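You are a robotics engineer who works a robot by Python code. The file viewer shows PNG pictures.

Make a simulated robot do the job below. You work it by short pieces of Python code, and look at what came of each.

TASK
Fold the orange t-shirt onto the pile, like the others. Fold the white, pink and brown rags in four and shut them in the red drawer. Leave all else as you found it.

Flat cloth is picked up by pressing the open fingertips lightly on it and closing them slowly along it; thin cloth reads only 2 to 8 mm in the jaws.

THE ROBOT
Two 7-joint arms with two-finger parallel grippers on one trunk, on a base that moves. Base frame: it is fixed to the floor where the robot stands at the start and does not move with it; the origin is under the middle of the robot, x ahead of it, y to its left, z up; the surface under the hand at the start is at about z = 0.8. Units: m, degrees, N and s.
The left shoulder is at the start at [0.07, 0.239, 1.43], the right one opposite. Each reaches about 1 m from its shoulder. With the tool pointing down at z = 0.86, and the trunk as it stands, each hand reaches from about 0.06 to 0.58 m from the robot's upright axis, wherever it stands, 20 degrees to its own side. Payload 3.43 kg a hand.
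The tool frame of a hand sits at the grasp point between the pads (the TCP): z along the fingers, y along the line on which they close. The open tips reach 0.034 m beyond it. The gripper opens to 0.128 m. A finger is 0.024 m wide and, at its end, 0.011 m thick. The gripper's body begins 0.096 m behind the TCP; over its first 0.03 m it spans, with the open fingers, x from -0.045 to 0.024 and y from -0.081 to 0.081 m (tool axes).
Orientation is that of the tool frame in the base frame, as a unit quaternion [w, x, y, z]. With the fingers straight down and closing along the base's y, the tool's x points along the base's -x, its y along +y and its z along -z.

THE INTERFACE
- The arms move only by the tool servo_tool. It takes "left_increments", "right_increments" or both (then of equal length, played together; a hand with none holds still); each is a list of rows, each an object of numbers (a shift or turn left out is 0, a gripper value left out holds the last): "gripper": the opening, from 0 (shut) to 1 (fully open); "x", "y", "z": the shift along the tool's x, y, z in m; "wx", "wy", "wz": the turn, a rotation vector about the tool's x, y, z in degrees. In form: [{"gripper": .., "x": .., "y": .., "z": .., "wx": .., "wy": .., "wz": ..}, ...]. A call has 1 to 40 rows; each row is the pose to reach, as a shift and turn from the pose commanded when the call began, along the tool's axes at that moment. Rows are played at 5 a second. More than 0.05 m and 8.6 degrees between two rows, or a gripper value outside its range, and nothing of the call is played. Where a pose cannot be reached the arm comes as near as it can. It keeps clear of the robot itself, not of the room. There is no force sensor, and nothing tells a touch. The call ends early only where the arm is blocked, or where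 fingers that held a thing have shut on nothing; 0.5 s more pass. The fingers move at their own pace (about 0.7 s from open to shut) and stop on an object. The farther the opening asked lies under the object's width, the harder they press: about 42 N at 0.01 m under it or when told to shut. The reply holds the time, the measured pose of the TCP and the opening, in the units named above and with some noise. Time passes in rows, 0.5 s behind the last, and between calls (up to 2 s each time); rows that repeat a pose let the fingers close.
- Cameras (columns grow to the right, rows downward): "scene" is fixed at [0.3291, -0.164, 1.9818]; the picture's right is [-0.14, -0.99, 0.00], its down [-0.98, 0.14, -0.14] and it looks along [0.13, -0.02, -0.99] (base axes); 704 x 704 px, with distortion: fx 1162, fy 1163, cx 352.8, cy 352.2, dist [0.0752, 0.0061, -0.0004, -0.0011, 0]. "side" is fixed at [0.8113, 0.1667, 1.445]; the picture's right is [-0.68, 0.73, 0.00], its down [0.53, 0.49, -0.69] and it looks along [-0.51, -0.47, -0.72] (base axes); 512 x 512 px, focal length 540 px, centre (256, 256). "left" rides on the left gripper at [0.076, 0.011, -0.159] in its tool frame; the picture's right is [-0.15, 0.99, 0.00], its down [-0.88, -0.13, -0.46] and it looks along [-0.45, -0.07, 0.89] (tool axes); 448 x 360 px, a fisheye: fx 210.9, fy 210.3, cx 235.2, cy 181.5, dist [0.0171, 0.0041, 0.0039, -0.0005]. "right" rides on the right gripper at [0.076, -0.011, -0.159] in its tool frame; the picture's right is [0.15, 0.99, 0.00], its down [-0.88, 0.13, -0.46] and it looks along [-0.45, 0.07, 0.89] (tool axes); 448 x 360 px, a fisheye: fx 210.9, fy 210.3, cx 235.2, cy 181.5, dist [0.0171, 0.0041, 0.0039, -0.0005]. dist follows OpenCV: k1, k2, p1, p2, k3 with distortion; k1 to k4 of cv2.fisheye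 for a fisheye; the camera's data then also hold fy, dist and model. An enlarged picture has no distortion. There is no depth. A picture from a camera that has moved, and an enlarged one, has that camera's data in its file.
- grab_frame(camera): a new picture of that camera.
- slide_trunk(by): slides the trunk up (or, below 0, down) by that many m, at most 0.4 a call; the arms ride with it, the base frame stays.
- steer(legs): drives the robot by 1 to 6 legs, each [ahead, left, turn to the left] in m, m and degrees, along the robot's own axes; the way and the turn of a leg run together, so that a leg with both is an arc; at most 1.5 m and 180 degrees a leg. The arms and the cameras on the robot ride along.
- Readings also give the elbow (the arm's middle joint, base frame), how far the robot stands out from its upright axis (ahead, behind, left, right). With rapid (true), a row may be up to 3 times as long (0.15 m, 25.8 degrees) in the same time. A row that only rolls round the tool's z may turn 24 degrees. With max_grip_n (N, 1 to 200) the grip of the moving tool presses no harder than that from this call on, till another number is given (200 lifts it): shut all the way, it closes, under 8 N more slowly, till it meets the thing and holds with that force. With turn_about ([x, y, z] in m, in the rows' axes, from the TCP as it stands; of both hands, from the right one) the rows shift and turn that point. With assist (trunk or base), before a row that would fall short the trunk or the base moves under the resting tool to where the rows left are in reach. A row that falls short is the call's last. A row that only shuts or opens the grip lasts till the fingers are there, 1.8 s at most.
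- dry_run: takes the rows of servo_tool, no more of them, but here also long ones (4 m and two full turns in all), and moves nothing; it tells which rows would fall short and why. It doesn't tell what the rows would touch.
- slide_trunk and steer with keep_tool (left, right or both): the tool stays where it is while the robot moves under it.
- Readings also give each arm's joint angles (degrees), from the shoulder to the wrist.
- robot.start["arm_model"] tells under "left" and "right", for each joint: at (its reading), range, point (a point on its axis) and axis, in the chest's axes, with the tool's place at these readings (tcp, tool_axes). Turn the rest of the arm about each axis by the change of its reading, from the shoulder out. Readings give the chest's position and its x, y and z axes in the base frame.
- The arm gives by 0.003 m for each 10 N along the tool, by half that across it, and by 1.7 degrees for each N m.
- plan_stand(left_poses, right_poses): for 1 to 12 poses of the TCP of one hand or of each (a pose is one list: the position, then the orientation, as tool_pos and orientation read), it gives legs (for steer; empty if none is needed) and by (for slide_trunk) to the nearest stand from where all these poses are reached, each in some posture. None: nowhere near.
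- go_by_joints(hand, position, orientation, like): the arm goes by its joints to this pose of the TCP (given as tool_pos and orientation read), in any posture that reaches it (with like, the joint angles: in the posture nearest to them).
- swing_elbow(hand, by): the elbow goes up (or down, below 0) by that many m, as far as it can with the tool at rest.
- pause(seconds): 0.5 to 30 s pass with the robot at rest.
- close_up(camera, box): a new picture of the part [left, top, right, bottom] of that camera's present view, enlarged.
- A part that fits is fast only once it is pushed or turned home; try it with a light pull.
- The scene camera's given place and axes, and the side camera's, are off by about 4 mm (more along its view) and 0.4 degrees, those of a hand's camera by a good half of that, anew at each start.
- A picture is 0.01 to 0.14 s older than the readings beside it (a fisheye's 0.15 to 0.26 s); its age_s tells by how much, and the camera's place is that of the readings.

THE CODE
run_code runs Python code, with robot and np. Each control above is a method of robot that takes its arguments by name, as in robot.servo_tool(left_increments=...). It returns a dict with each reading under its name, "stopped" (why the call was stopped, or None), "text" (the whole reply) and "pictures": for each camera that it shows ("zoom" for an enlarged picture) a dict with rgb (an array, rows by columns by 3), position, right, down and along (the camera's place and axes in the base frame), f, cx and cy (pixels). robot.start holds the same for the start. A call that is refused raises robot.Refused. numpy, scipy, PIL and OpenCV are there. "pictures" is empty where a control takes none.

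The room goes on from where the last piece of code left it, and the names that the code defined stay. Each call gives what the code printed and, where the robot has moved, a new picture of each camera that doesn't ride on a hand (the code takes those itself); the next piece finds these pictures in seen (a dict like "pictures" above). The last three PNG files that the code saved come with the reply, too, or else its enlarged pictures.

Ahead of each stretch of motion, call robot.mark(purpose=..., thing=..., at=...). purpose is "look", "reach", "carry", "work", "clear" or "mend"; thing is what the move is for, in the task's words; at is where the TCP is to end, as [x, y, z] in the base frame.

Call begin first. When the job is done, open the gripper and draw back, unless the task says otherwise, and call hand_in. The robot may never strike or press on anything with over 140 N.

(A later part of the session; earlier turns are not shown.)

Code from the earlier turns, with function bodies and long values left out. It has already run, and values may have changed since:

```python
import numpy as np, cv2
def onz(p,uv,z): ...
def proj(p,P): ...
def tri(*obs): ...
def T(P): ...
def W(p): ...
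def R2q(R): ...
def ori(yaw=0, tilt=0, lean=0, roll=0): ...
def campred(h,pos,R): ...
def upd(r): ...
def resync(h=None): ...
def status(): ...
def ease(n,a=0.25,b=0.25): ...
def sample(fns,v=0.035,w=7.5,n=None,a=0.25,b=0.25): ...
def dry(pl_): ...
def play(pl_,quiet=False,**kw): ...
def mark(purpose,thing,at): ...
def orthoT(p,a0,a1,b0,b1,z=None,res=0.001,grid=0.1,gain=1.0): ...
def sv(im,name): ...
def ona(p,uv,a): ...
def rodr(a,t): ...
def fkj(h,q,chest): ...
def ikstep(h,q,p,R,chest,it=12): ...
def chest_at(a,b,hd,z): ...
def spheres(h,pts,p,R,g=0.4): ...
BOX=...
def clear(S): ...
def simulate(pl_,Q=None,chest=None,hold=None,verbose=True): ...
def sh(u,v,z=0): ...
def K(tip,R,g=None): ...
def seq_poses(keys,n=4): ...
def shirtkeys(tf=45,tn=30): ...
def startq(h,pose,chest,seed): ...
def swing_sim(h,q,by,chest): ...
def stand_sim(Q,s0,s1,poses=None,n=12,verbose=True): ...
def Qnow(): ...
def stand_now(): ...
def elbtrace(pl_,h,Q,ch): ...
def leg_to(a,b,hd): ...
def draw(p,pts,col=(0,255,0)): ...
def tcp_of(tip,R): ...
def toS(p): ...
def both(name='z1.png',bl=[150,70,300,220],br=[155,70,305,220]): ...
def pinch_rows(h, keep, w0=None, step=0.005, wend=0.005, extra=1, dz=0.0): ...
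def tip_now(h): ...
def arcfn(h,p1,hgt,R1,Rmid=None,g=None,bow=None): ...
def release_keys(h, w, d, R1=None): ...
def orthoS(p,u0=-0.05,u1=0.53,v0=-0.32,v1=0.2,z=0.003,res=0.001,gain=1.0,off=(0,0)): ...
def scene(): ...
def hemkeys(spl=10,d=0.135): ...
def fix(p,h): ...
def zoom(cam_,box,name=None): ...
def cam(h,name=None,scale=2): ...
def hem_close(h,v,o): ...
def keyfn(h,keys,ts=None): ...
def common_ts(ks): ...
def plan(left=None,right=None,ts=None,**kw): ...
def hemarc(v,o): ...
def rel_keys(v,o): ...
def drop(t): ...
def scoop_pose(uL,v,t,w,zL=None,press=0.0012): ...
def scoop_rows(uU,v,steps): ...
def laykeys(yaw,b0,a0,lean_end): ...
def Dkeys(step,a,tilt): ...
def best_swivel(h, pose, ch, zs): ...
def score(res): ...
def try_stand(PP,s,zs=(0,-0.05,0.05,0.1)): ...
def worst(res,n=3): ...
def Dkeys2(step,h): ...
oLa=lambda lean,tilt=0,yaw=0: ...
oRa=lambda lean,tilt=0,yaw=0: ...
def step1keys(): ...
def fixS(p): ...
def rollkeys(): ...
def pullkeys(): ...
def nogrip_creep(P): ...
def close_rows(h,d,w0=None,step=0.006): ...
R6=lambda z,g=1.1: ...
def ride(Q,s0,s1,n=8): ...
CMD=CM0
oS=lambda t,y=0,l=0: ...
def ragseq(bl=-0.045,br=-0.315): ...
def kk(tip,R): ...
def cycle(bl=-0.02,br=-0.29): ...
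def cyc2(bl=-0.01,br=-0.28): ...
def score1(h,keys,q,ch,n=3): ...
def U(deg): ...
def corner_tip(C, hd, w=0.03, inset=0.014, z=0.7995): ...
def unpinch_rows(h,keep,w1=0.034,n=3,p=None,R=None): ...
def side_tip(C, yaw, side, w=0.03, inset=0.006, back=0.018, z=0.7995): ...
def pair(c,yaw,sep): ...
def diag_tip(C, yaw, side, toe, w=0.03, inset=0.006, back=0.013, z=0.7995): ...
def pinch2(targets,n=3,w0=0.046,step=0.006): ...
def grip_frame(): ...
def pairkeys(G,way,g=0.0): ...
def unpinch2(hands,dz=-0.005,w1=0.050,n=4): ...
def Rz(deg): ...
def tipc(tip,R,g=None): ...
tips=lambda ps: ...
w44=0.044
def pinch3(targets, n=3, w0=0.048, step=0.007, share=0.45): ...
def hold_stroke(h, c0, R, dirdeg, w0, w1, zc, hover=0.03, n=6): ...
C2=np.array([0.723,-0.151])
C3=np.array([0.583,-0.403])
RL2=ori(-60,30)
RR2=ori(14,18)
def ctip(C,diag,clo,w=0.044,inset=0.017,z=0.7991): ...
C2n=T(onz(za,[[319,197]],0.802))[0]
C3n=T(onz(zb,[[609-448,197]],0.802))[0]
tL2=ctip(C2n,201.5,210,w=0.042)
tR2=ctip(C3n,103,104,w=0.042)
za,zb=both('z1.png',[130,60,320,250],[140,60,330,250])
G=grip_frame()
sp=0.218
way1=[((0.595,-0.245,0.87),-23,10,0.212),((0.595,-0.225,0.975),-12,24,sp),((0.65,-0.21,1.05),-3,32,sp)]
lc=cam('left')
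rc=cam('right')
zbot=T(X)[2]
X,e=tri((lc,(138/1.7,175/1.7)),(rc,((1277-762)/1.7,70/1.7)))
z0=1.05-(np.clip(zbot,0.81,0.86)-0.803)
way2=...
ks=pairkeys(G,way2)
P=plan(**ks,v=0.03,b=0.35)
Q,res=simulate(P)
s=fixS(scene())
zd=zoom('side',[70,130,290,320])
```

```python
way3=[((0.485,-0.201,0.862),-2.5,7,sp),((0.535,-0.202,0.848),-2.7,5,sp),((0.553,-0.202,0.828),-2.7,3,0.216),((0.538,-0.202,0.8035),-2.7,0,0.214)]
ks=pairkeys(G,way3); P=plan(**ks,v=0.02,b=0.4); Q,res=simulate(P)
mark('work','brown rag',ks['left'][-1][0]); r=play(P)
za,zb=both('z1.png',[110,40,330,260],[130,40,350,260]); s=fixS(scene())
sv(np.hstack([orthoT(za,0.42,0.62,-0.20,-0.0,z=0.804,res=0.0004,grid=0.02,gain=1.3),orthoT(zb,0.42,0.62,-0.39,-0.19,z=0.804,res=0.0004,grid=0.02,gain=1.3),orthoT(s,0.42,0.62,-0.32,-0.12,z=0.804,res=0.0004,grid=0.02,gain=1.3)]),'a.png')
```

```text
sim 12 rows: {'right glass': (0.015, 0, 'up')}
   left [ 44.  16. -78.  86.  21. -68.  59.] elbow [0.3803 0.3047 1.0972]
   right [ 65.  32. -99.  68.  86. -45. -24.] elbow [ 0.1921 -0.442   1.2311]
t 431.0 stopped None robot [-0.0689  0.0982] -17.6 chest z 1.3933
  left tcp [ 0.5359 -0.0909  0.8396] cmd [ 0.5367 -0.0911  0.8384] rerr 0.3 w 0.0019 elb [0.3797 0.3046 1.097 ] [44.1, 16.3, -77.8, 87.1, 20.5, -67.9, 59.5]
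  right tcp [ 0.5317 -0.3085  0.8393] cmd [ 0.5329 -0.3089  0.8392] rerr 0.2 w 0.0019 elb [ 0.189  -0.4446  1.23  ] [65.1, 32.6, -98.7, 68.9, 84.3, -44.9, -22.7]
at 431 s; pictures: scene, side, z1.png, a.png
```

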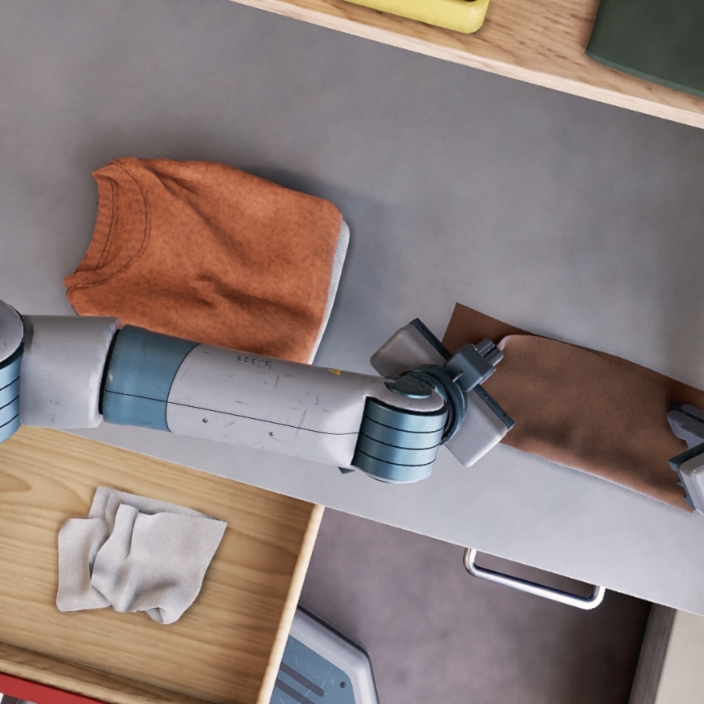

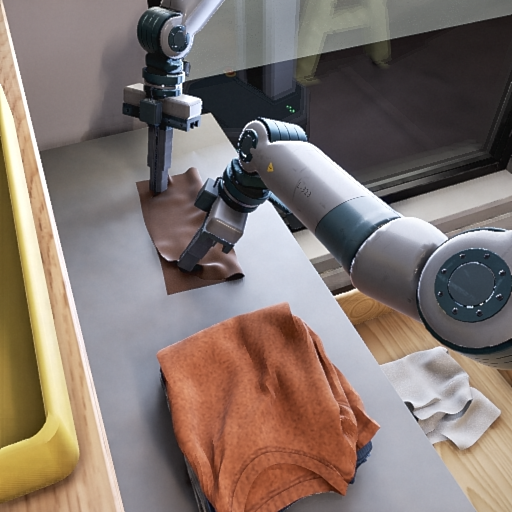

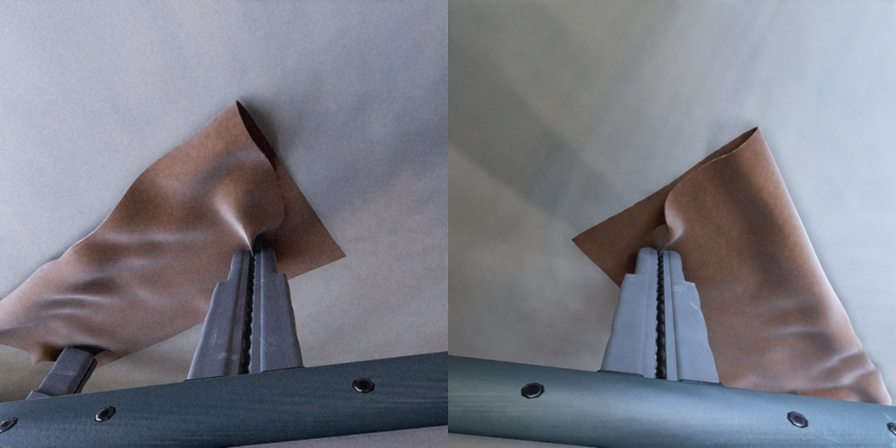

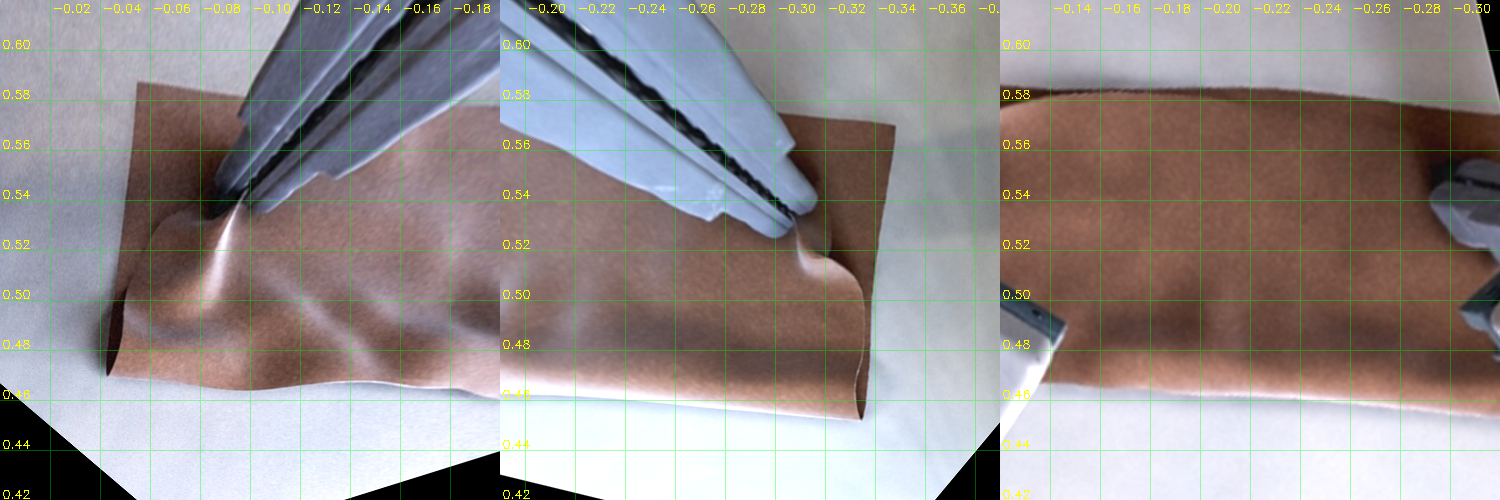

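```python
P=unpinch2({'left':U(-135),'right':U(135)},dz=-0.0028,w1=0.052,n=5)
for h in P: P[h][-1]=(P[h][-1][0]+W([0,0,0.0006]),)+P[h][-1][1:]
mark('clear','brown rag',T(P['left'][-1][0])); r=play(P)
za,zb=both('z1.png',[110,40,330,260],[130,40,350,260]); s=fixS(scene())
sv(np.hstack([orthoT(za,0.42,0.62,-0.20,-0.0,z=0.804,res=0.0004,grid=0.02,gain=1.3),orthoT(zb,0.42,0.62,-0.39,-0.19,z=0.804,res=0.0004,grid=0.02,gain=1.3),orthoT(s,0.42,0.62,-0.32,-0.12,z=0.804,res=0.0004,grid=0.02,gain=1.3)]),'a.png')
```

```text
t 432.7 stopped None robot [-0.0689  0.0982] -17.6 chest z 1.3932
  left tcp [ 0.5485 -0.07    0.837 ] cmd [ 0.5497 -0.0704  0.8362] rerr 0.2 w 0.0514 elb [0.3814 0.3229 1.099 ] [43.9, 18.7, -77.1, 87.4, 21.5, -66.3, 57.9]
  right tcp [ 0.5481 -0.3259  0.8382] cmd [ 0.5493 -0.3271  0.837 ] rerr 0.5 w 0.0522 elb [ 0.197  -0.4355  1.225 ] [64.4, 30.9, -96.4, 62.5, 88.2, -46.1, -29.9]
at 433 s; pictures: scene, side, z1.png, a.png
```

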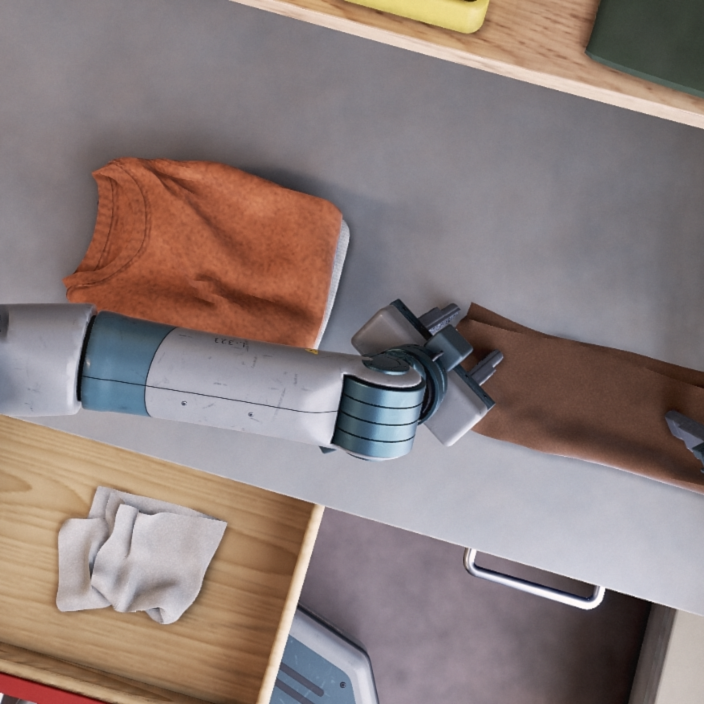

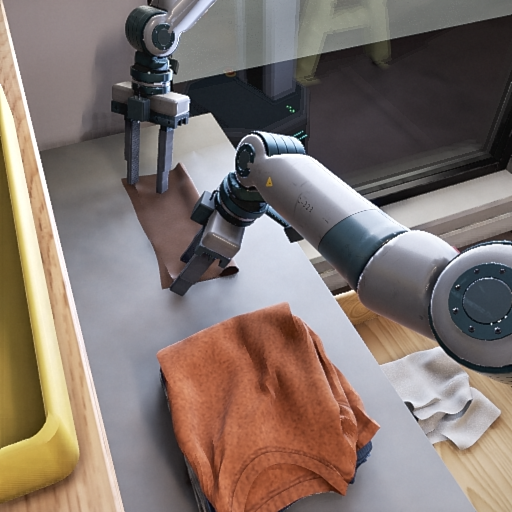

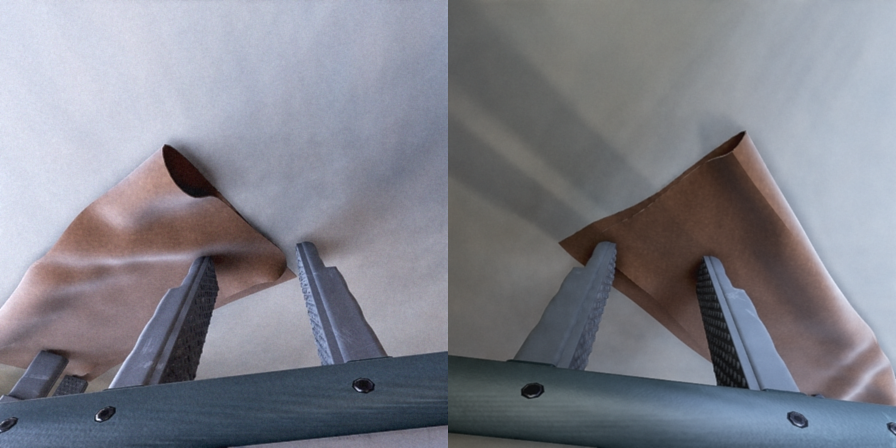

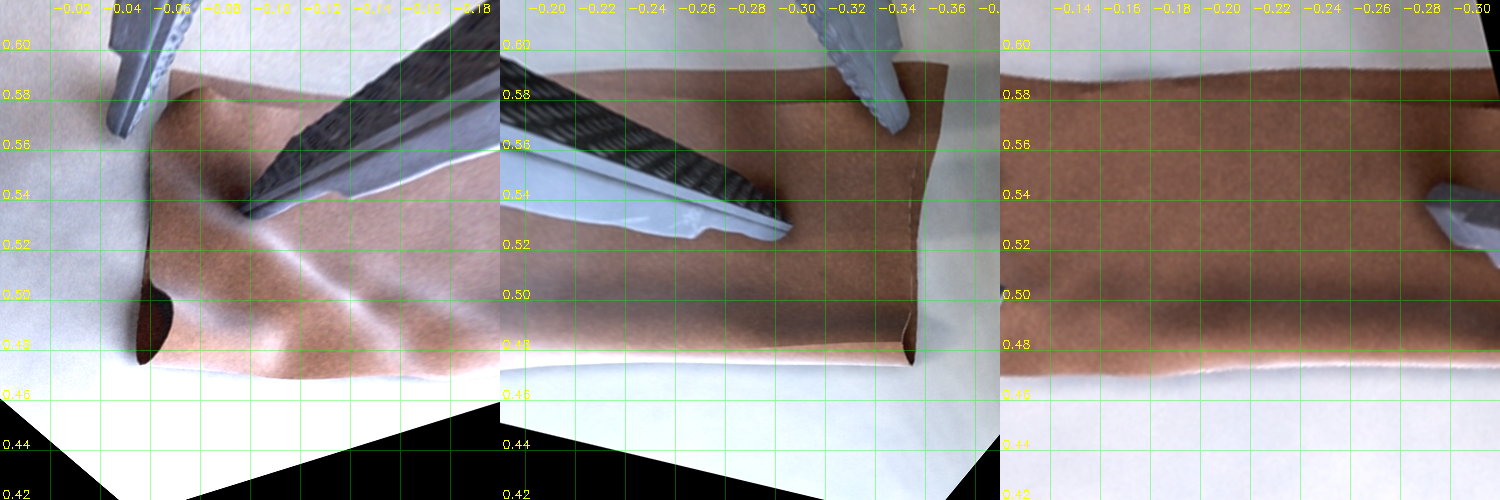

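```python
w84=0.084
Rs=ori(1,8); ts_=np.array([0.517,-0.211,0.799])
l0=tip_now('left'); r0=tip_now('right')
kL=[K(l0+[0,0.0,0.035],CMD['left'][1]),K((0.58,0.01,0.925),ori(-32,32)),K((0.63,0.14,0.955),ori(-30,36)),K((0.70,0.29,0.93),ori(-28,42),w44/0.128)]
kR=[K(r0+[0,0,0.035],CMD['right'][1]),K((0.54,-0.295,0.85),ori(32,15)),K((0.525,-0.24,0.848),ori(14,11)),K(ts_+[0,0,0.035],Rs,w84/0.128)]
P=plan(left=kL,right=kR,ts=[0.15,0.43,0.7,1],v=0.044)
Q,res=simulate(P); d=dry(P)
if 'every row' in d['text'] and res['arms'][0]>0.02 and res['left shelf'][0]>0.025:
    mark('reach','brown rag',kR[-1][0]); r=play(P)
    s=fixS(scene()); zb=zoom('right',[70,20,390,300]); zd=zoom('side',[100,150,270,320],'b.png')
    sv(np.hstack([orthoT(p,0.42,0.64,-0.39,-0.03,z=0.804,res=0.0005,grid=0.02,gain=1.2) for p in (zb,zd)]),'a.png')
```

```text
sim 16 rows: {'left pile': (0.048, 0, 'body')}
   left [ 43.  64. -67. 101.  39. -39.  42.] elbow [0.3321 0.6159 1.2415]
   right [  69.   24. -102.   80.   67.  -61.   45.] elbow [ 0.2408 -0.3977  1.2432]
16 rows: every row is in reach
t 437.4 stopped None robot [-0.0689  0.0982] -17.6 chest z 1.394
  left tcp [0.6864 0.2963 0.9639] cmd [0.6871 0.2968 0.9626] rerr 0.2 w 0.044 elb [0.3308 0.6147 1.245 ] [43.2, 63.6, -67.2, 101.4, 38.2, -38.9, 42.9]
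  right tcp [ 0.5205 -0.2112  0.8691] cmd [ 0.5214 -0.2109  0.8689] rerr 0.2 w 0.0825 elb [ 0.2402 -0.3998  1.245 ] [69.4, 24.1, -102.2, 79.8, 67.6, -61.1, 45.4]
at 437 s; pictures: scene, side, b.png, a.png
```

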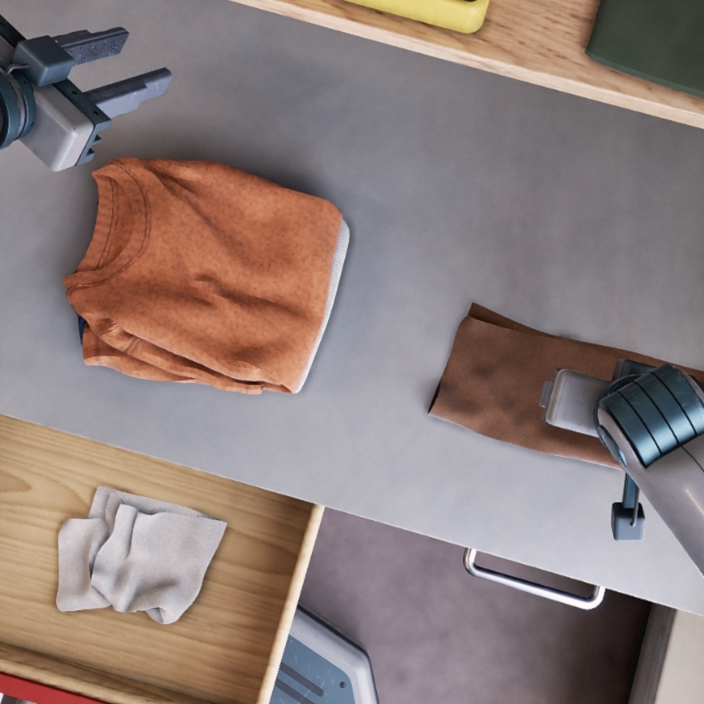

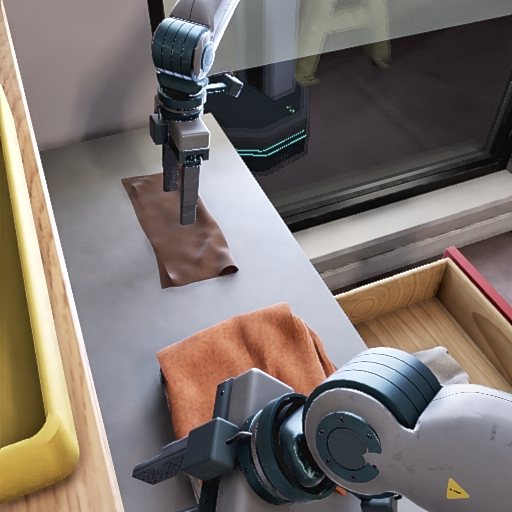

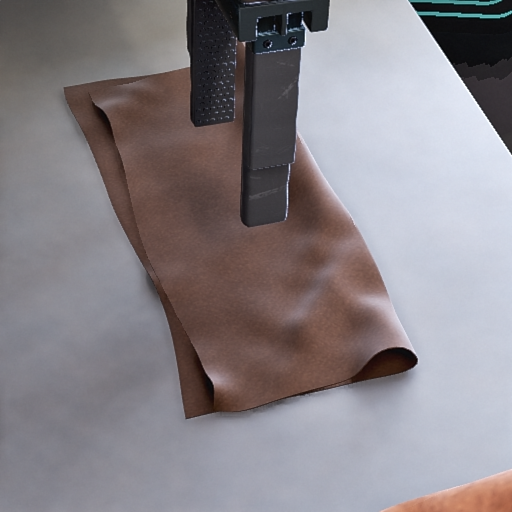

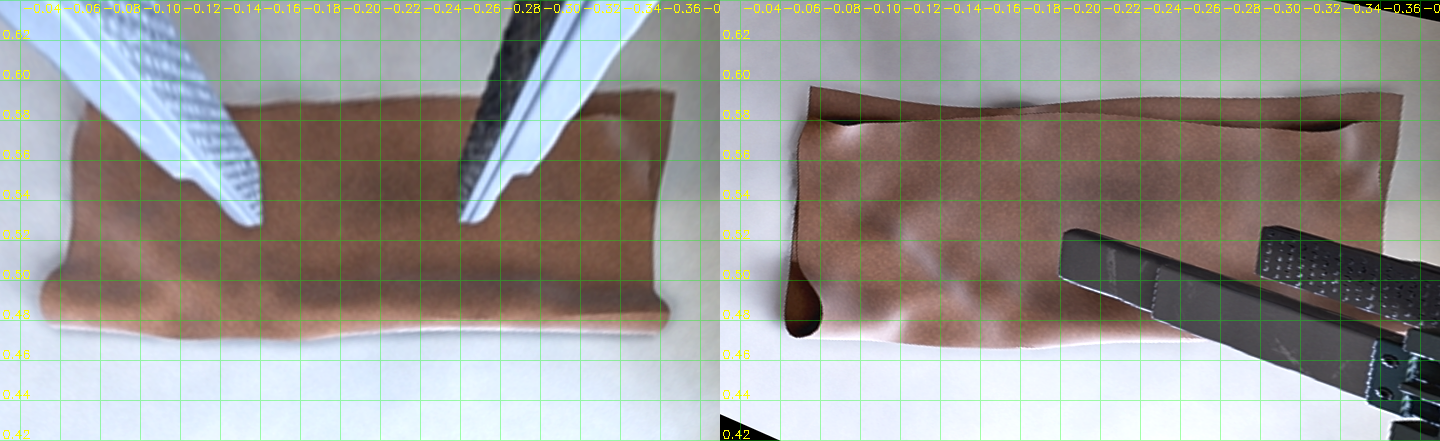

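```python
ts_=np.array([0.518,-0.207,0.7985])
P=plan(right=[K(ts_,Rs,0.082/0.128)],n=4,a=0.2,b=0.7)
p_=P['right'][-1][0]; ws=np.arange(0.082,0.045,-0.0036)
P['right']+=[(p_+W([-0.0007*(i+1),0,0]),Rs,w/0.128) for i,w in enumerate(ws)]
mark('work','brown rag',tcp_of(ts_,Rs)); r=play(P)
zb=zoom('right',[110,50,330,270]); zd=zoom('side',[100,160,250,310])
sv(np.hstack([cv2.resize(zb['rgb'],(700,700),interpolation=cv2.INTER_CUBIC),cv2.resize(np.clip(zd['rgb']*1.3,0,255).astype(np.uint8),(700,700),interpolation=cv2.INTER_CUBIC)]),'a.png')
```

```text
t 442.6 stopped None robot [-0.0689  0.0982] -17.6 chest z 1.3929
  left tcp [0.6862 0.2964 0.964 ] cmd [0.6871 0.2968 0.9626] rerr 0.2 w 0.044 elb [0.3308 0.6147 1.244 ] [43.3, 63.7, -67.2, 101.4, 38.4, -39.0, 42.9]
  right tcp [ 0.515  -0.2063  0.8373] cmd [ 0.5147 -0.2069  0.8334] rerr 0.4 w 0.0437 elb [ 0.2383 -0.3907  1.227 ] [66.9, 22.9, -103.4, 77.4, 65.5, -58.4, 46.0]
at 443 s; pictures: scene, side, a.png
```

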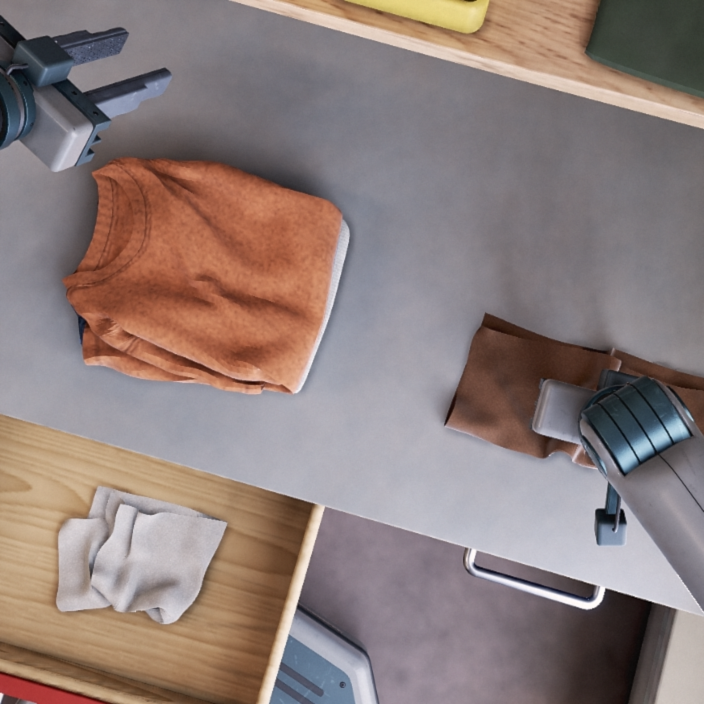

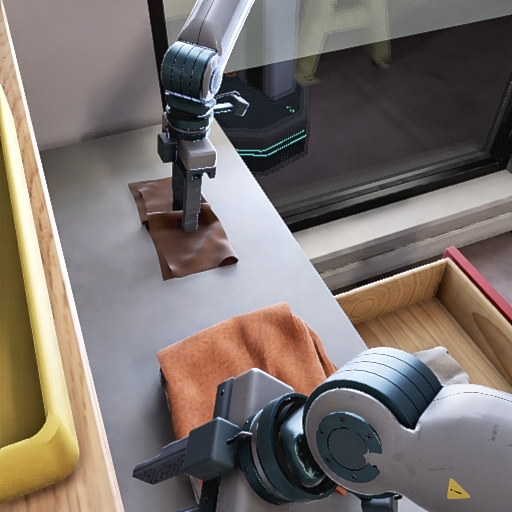

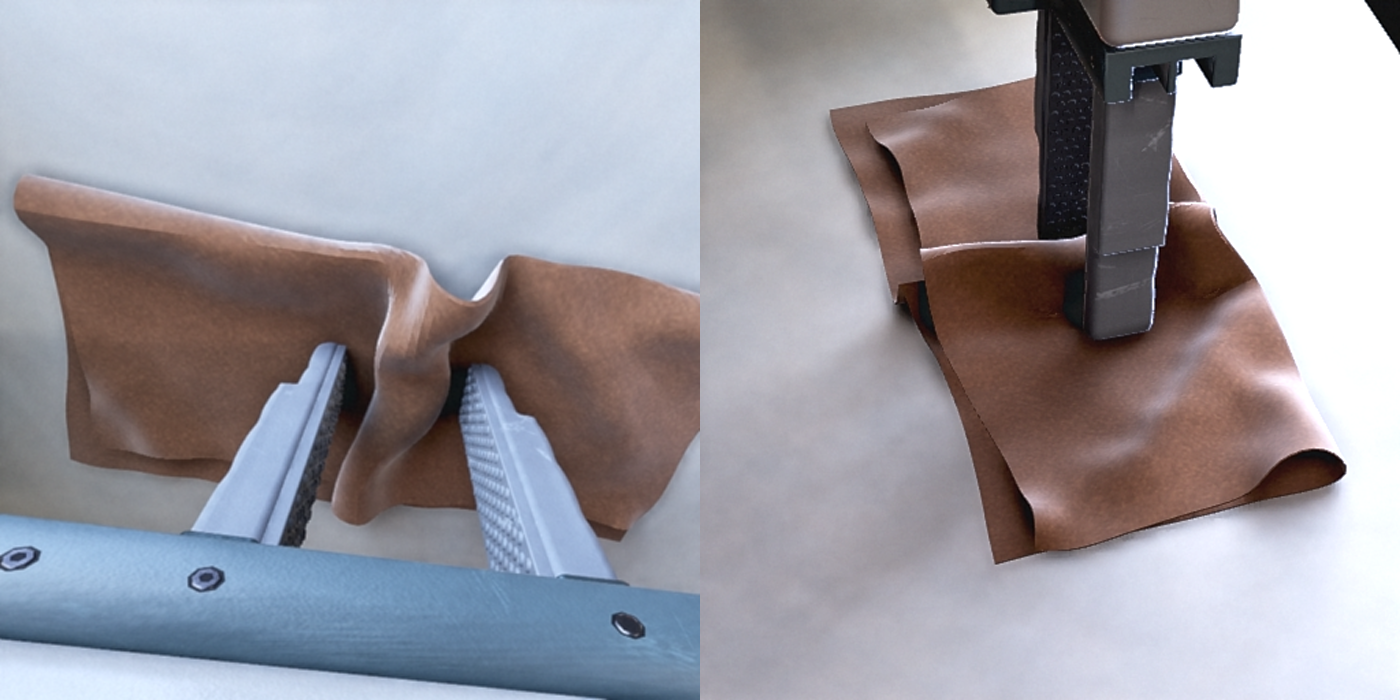

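```python
p_=CMD['right'][0]; ws=list(np.arange(0.042,0.009,-0.004))+[0.0,0.0]
P={'right':[(p_+W([-0.0007*(i+1),0,0.0001*i]),Rs,w/0.128) for i,w in enumerate(ws)]}
r=play(P)
zb=zoom('right',[110,50,330,270]); zd=zoom('side',[100,160,250,310])
sv(np.hstack([cv2.resize(zb['rgb'],(700,700),interpolation=cv2.INTER_CUBIC),cv2.resize(np.clip(zd['rgb']*1.3,0,255).astype(np.uint8),(700,700),interpolation=cv2.INTER_CUBIC)]),'a.png')
```

```text
t 452.2 stopped None robot [-0.0689  0.0982] -17.6 chest z 1.3929
  left tcp [0.6863 0.2964 0.9639] cmd [0.6871 0.2968 0.9626] rerr 0.2 w 0.044 elb [0.3308 0.6147 1.244 ] [43.3, 63.7, -67.2, 101.4, 38.4, -39.0, 42.9]
  right tcp [ 0.5075 -0.207   0.8373] cmd [ 0.507  -0.2069  0.8344] rerr 0.3 w 0.0033 elb [ 0.2341 -0.3959  1.226 ] [66.7, 23.8, -103.3, 79.2, 64.6, -58.7, 46.9]
at 452 s; pictures: scene, side, a.png
```

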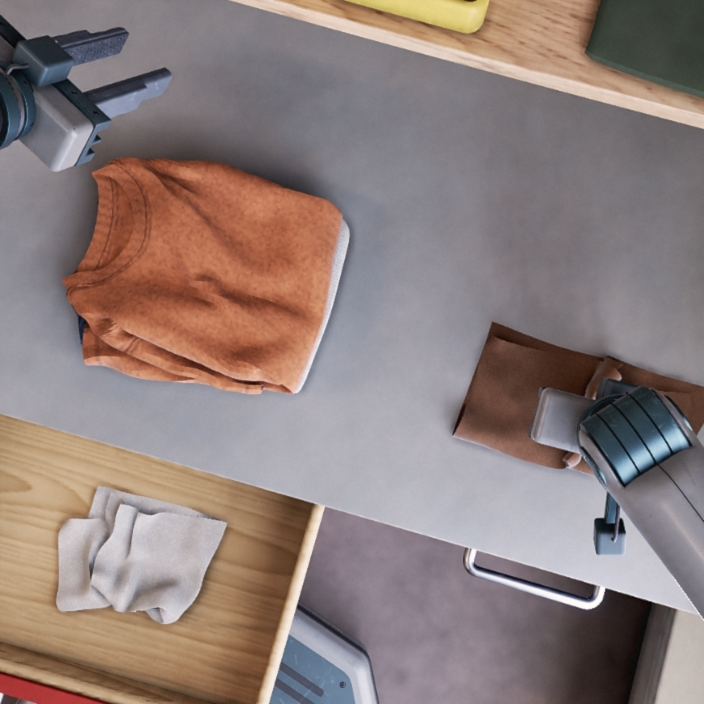

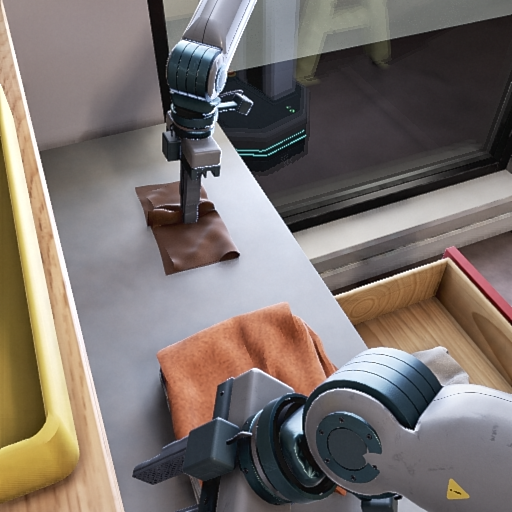

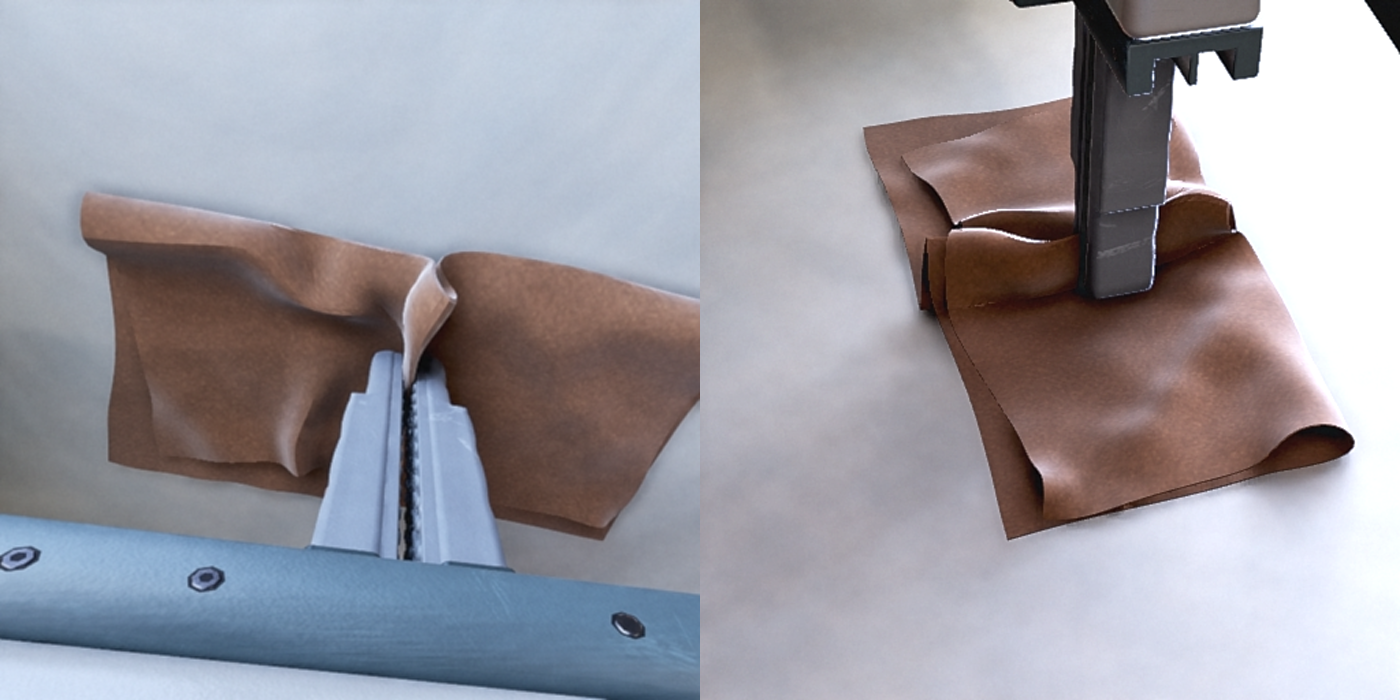

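```python
status()
s=scene(); sv(s['rgb'],'s.png') if False else None
print(BOX)
from PIL import Image
Image.fromarray(cv2.resize(s['rgb'],None,fx=1.5,fy=1.5)).save('s.png')
Image.fromarray(orthoT(s,0.0,0.45,-0.05,0.5,z=0.685,res=0.0006,grid=0.05)).save('o.png')
p=cam('right','r.png')
```

```text
t 452.2 stopped None robot [-0.0689  0.0982] -17.6 chest z 1.3929
  left tcp [0.6863 0.2964 0.9639] cmd [0.6871 0.2968 0.9626] rerr 0.2 w 0.044 elb [0.3308 0.6147 1.244 ] [43.3, 63.7, -67.2, 101.4, 38.4, -39.0, 42.9]
  right tcp [ 0.5075 -0.207   0.8373] cmd [ 0.507  -0.2069  0.8344] rerr 0.3 w 0.0033 elb [ 0.2341 -0.3959  1.226 ] [66.7, 23.8, -103.3, 79.2, 64.6, -58.7, 46.9]
{'table': ([0.36, -0.53, 0], [1.05, 0.52, 0.803]), 'pile': ([0.435, 0.06, 0.8], [0.652, 0.32, 0.885]), 'shelf': ([0.695, -0.6, 1.148], [1.1, 0.6, 1.33]), 'wall': ([0.43, -1, 0], [2, -0.525, 2.5]), 'back': ([1.02, -1, 0], [1.2, 1, 2.5]), 'bench': ([-0.35, 0.555, 0], [0.6, 1.5, 0.915]), 'earm': ([0.15, 0.66, 0.9], [0.6, 1.1, 1.03]), 'glass': ([-2, -1, 0], [0.43, -0.6, 2.5]), 'drawer': ([0.1, 0.0, 0.66], [0.37, 0.43, 0.68]), 'drawerF': ([0.058, 0.0, 0.66], [0.126, 0.44, 0.78]), 'drawerR': ([0.1, 0.012, 0.66], [0.37, 0.028, 0.77]), 'drawerL': ([0.1, 0.415, 0.66], [0.37, 0.43, 0.77])}
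at 452 s; pictures: s.png, o.png, r.png
```

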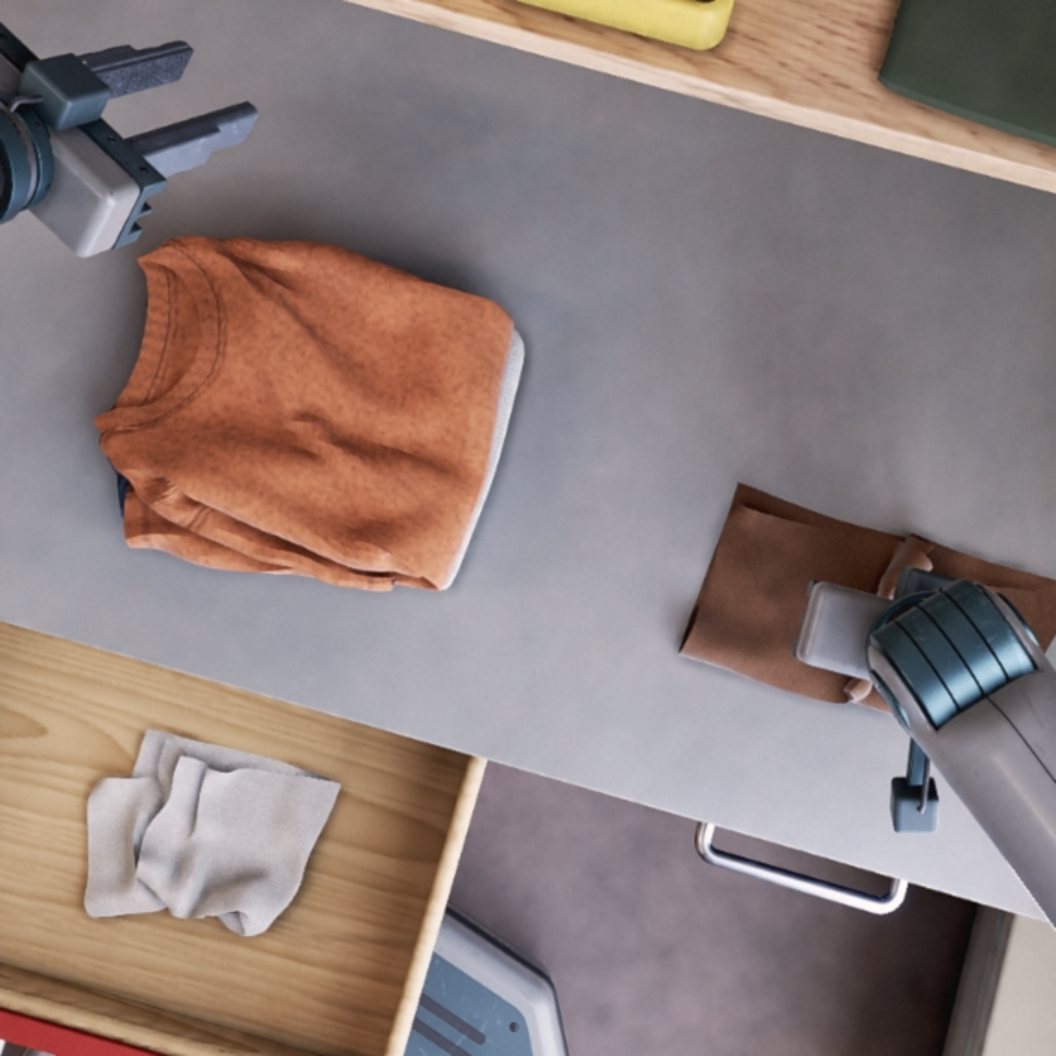

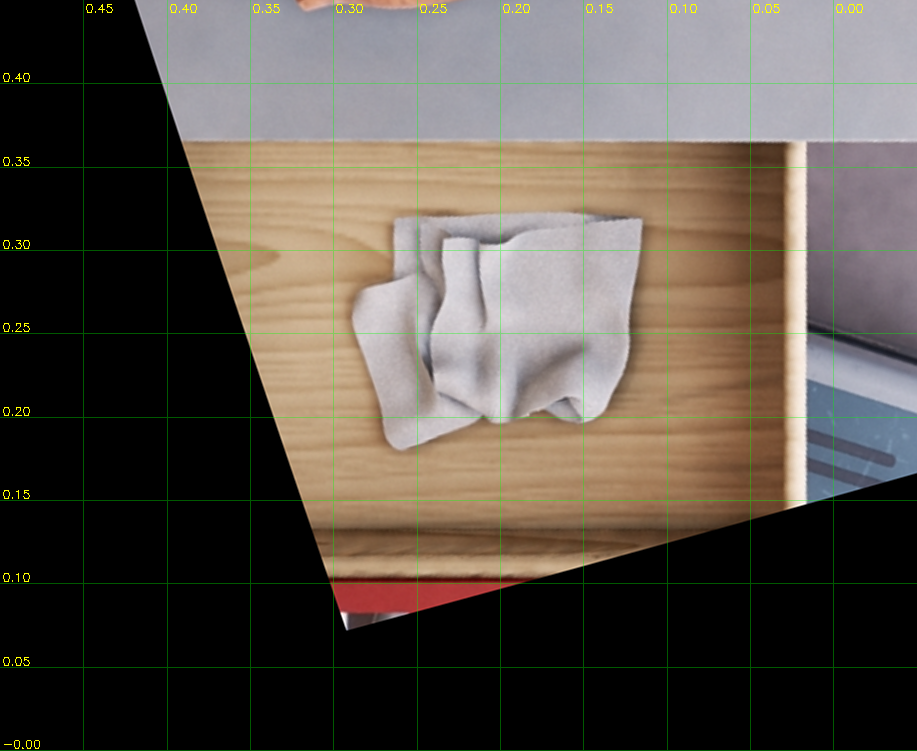

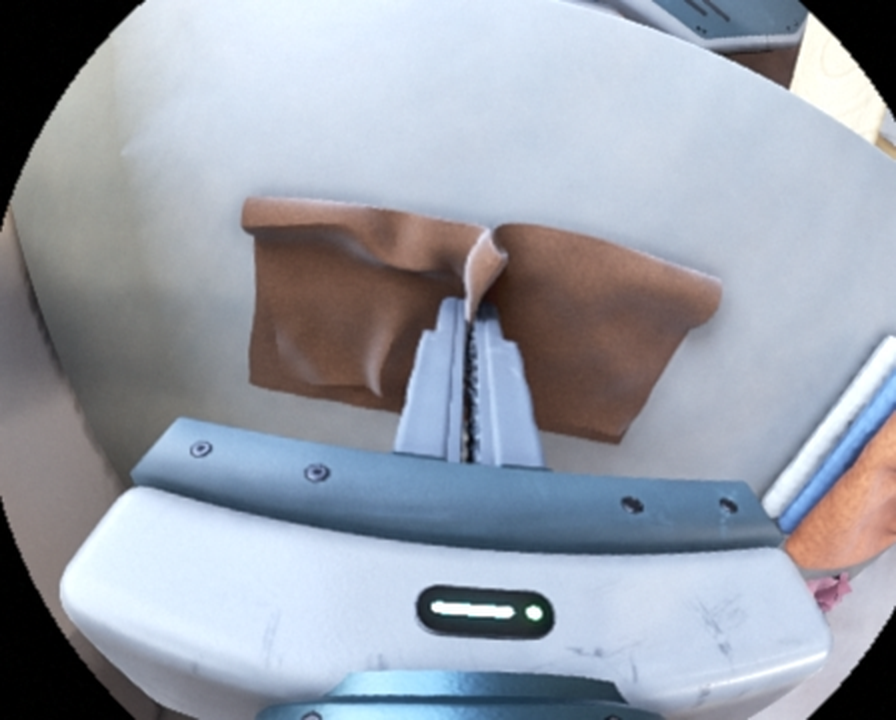

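```python
t0=tip_now('right'); print(t0)
P=plan(right=[K((t0[0],t0[1],0.86),Rs),K((t0[0]-0.004,t0[1]+0.006,0.92),ori(1,7,5)),K((0.46,-0.15,0.965),ori(1,4,22))],v=0.025,a=0.3,b=0.3)
Q,res=simulate(P)
mark('carry','brown rag',P['right'][-1][0] if False else T(P['right'][-1][0]))
r=play(P)
sd=robot.grab_frame(camera='side')['pictures']['side']
tp=W(tip_now('right')); uv=proj(fixS(sd) if False else sd,tp[None])[0]; print(uv)
z=zoom('side',[int(uv[0]-90),int(uv[1]-70),int(uv[0]+90),int(uv[1]+110)],'z1.png')
p=cam('right','r.png'); pl=cam('left','l.png')
```

```text
[ 0.5026 -0.207   0.7995]
sim 12 rows: {}
   right [ 73.  36. -92.  98.  89. -62.  41.] elbow [ 0.1917 -0.4647  1.2866]
t 455.1 stopped None robot [-0.0689  0.0982] -17.6 chest z 1.3945
  left tcp [0.6864 0.2962 0.9638] cmd [0.6871 0.2968 0.9626] rerr 0.2 w 0.044 elb [0.3313 0.6138 1.245 ] [43.2, 63.6, -67.3, 101.2, 38.3, -38.8, 42.9]
  right tcp [ 0.4611 -0.163   0.997 ] cmd [ 0.4621 -0.1628  0.9967] rerr 0.1 w 0.0033 elb [ 0.1907 -0.4679  1.284 ] [72.5, 36.0, -91.8, 98.1, 88.0, -62.0, 41.4]
[222.9938 156.8121]
at 457 s; pictures: scene, side, z1.png, r.png, l.png
```

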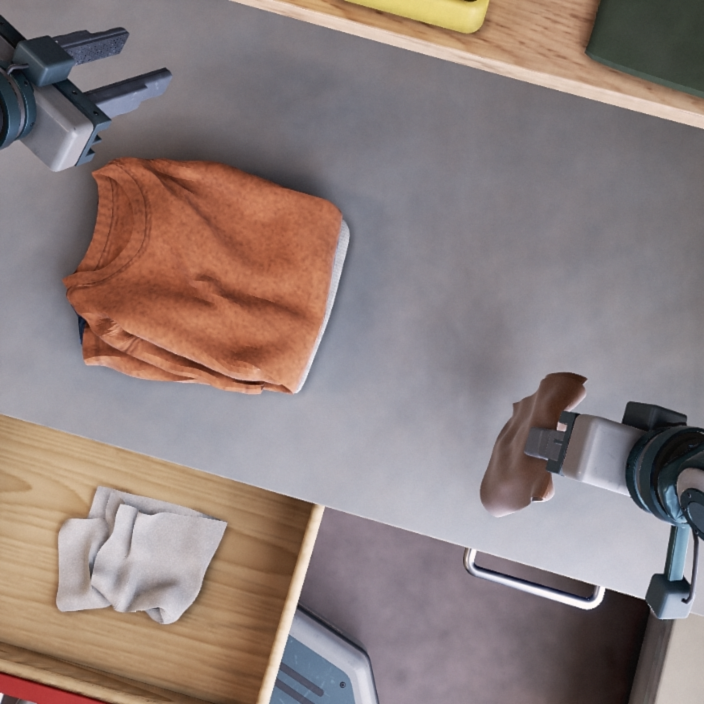

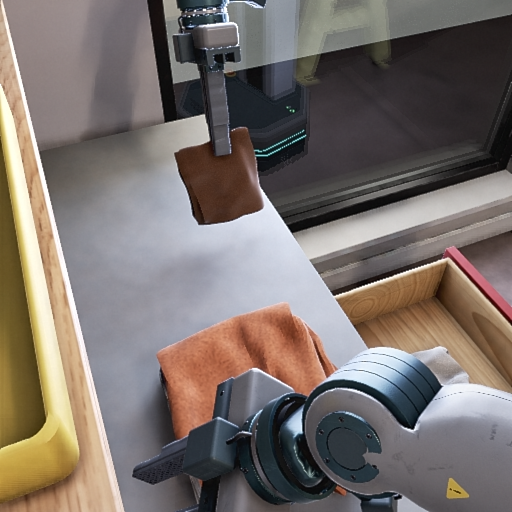

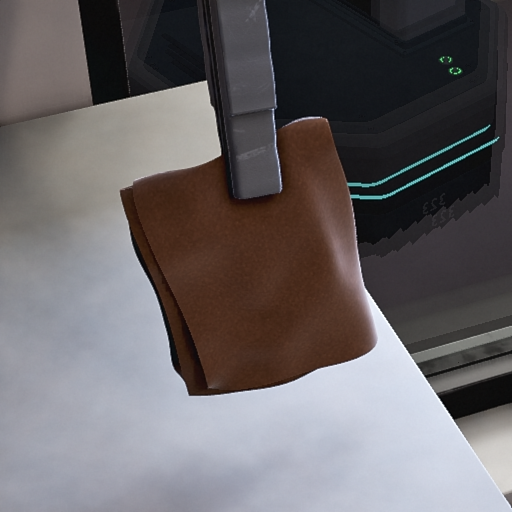

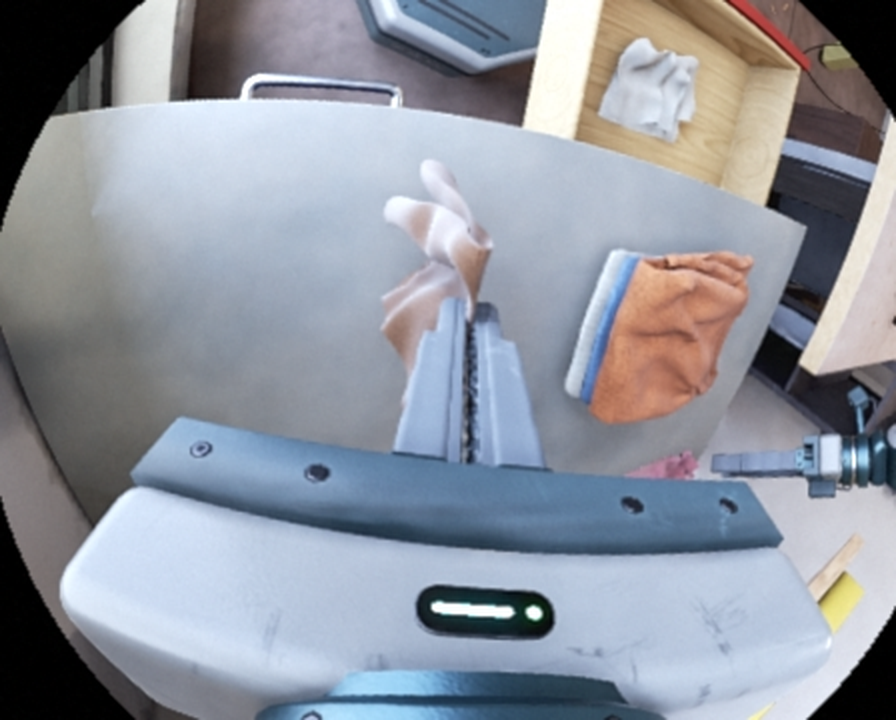

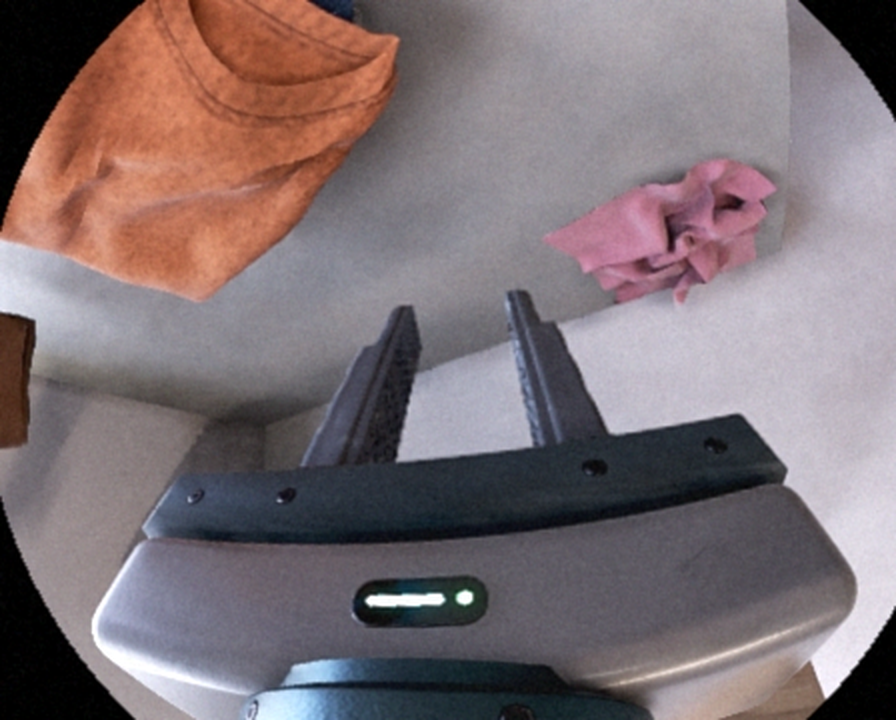

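```python
def onb(p,uv,b):
    A=T(onz(p,uv,0.8)) if False else None
def ray(p,uv):
    a=np.array(onz(p,uv,0.0)); c=np.array(p['position']); return c,a
try:
    print(onz(z,(189,394),0.86))
except Exception as e: print(e)
zs=zoom('scene',[450,350,630,530],'z2.png'); zl=zoom('left',[0,130,120,250],'z3.png')
```

```text
[[ 0.4133 -0.3314  0.86  ]]
at 457 s; pictures: z2.png, z3.png
```

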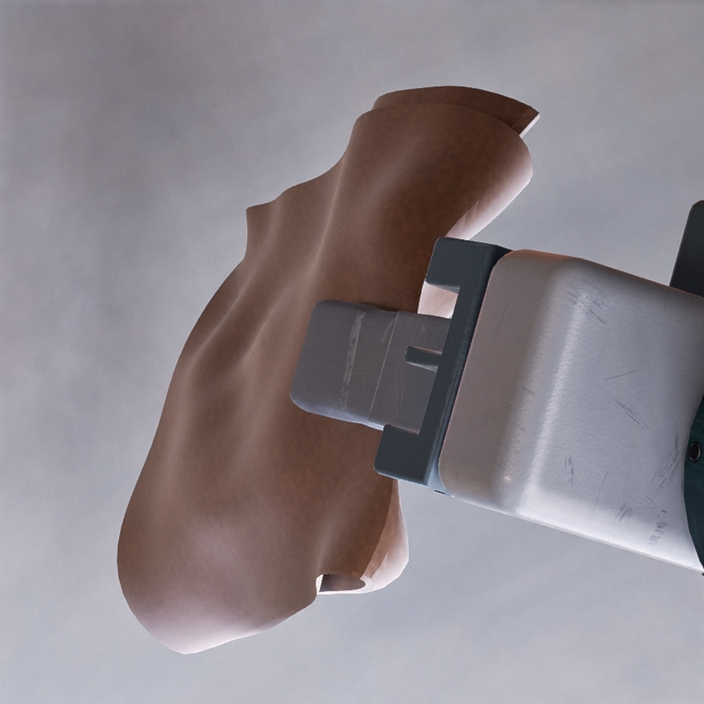

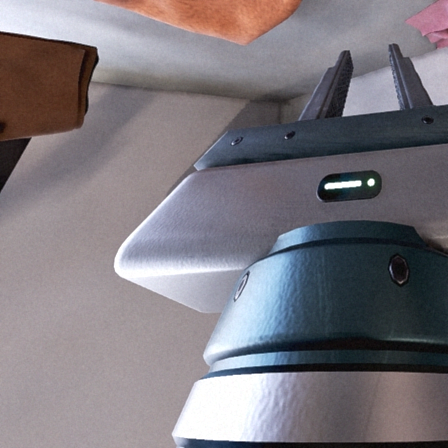

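```python
for nm,u1,u2 in [('far bottom',(208,388),(248,208)),('near bottom',(377,345),(185,653)),('far top',(121,190),(538,114)),('near top',(326,119),(365,592))]:
    X,e=tri((z,u1),(zs,u2)); print(nm,T(X),np.round(e,4))
print(tip_now('right'))
```

```text
far bottom [ 0.5057 -0.134   0.8626] [0.0044 0.0044]
near bottom [ 0.3967 -0.1484  0.8462] [0.0049 0.0049]
far top [ 0.5298 -0.1791  0.9732] [0.004 0.004]
near top [ 0.4176 -0.1657  0.9957] [0.0023 0.0023]
[ 0.46  -0.15   0.965]
at 457 s; pictures: none, as the robot has not moved
```

```python
zr=zoom('right',[160,65,280,200],'z1.png')
for uv in [(385,300),(383,328),(388,212),(430,163)]:
    print(uv,T(onz(p,[np.array(uv)/2],0.853))[0])
```

```text
(385, 300) [ 0.5008 -0.1664  0.853 ]
(383, 328) [ 0.5244 -0.1664  0.853 ]
(388, 212) [ 0.4343 -0.1701  0.853 ]
(430, 163) [ 0.398  -0.1451  0.853 ]
at 457 s; pictures: z1.png
```

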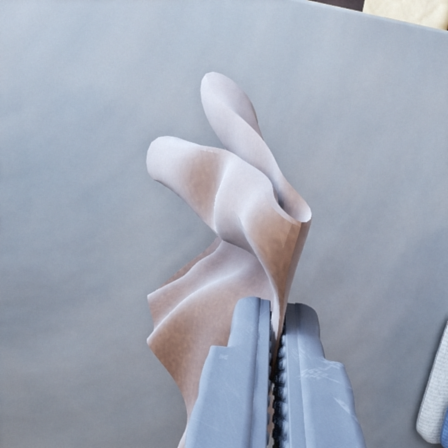

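```python
A_=0.205
keys=[K((0.375,-0.03,0.965),ori(1,4,34)),K((0.27,0.14,0.925),ori(0,4,42)),K((0.215,0.32,0.845),ori(0,3,45)),K((A_,0.395,0.808),ori(0,3,45))]
P=plan(right=keys,v=0.04,a=0.25,b=0.4)
Q,res=simulate(P)
def lay_keys(A_,b0,z0=0.675,L=0.11,lean=45,zend=0.692):
    return [K((A_,b0-0.012,z0+0.116),ori(0,3,lean)),K((A_,b0-0.04,z0+0.098),ori(0,3,lean)),K((A_,b0-0.073,z0+0.074),ori(0,3,lean)),K((A_,b0-0.098,z0+0.042),ori(0,3,lean+2)),K((A_,b0-L,zend),ori(0,3,lean+4))]
P2=plan(right=keys+lay_keys(A_,0.395),v=0.04)
Q,res=simulate(P2); dry(P2)
```

```text
sim 22 rows: {'right trunk': (0.042, 15, '')}
   right [  30.   -6. -100.   91.   31.  -46.   86.] elbow [ 0.145  -0.1303  1.0254]
sim 29 rows: {'right drawer': (0.033, 28, 'body'), 'right drawerF': (0.009, 28, 'cam'), 'right drawerR': (0.046, 28, 'body'), 'right trunk': (0.023, 28, '')}
   right [  31.    5. -108.   81.   41.  -20.   74.] elbow [ 0.1284 -0.2155  1.0226]
29 rows: every row is in reach
at 457 s; pictures: scene, side
```

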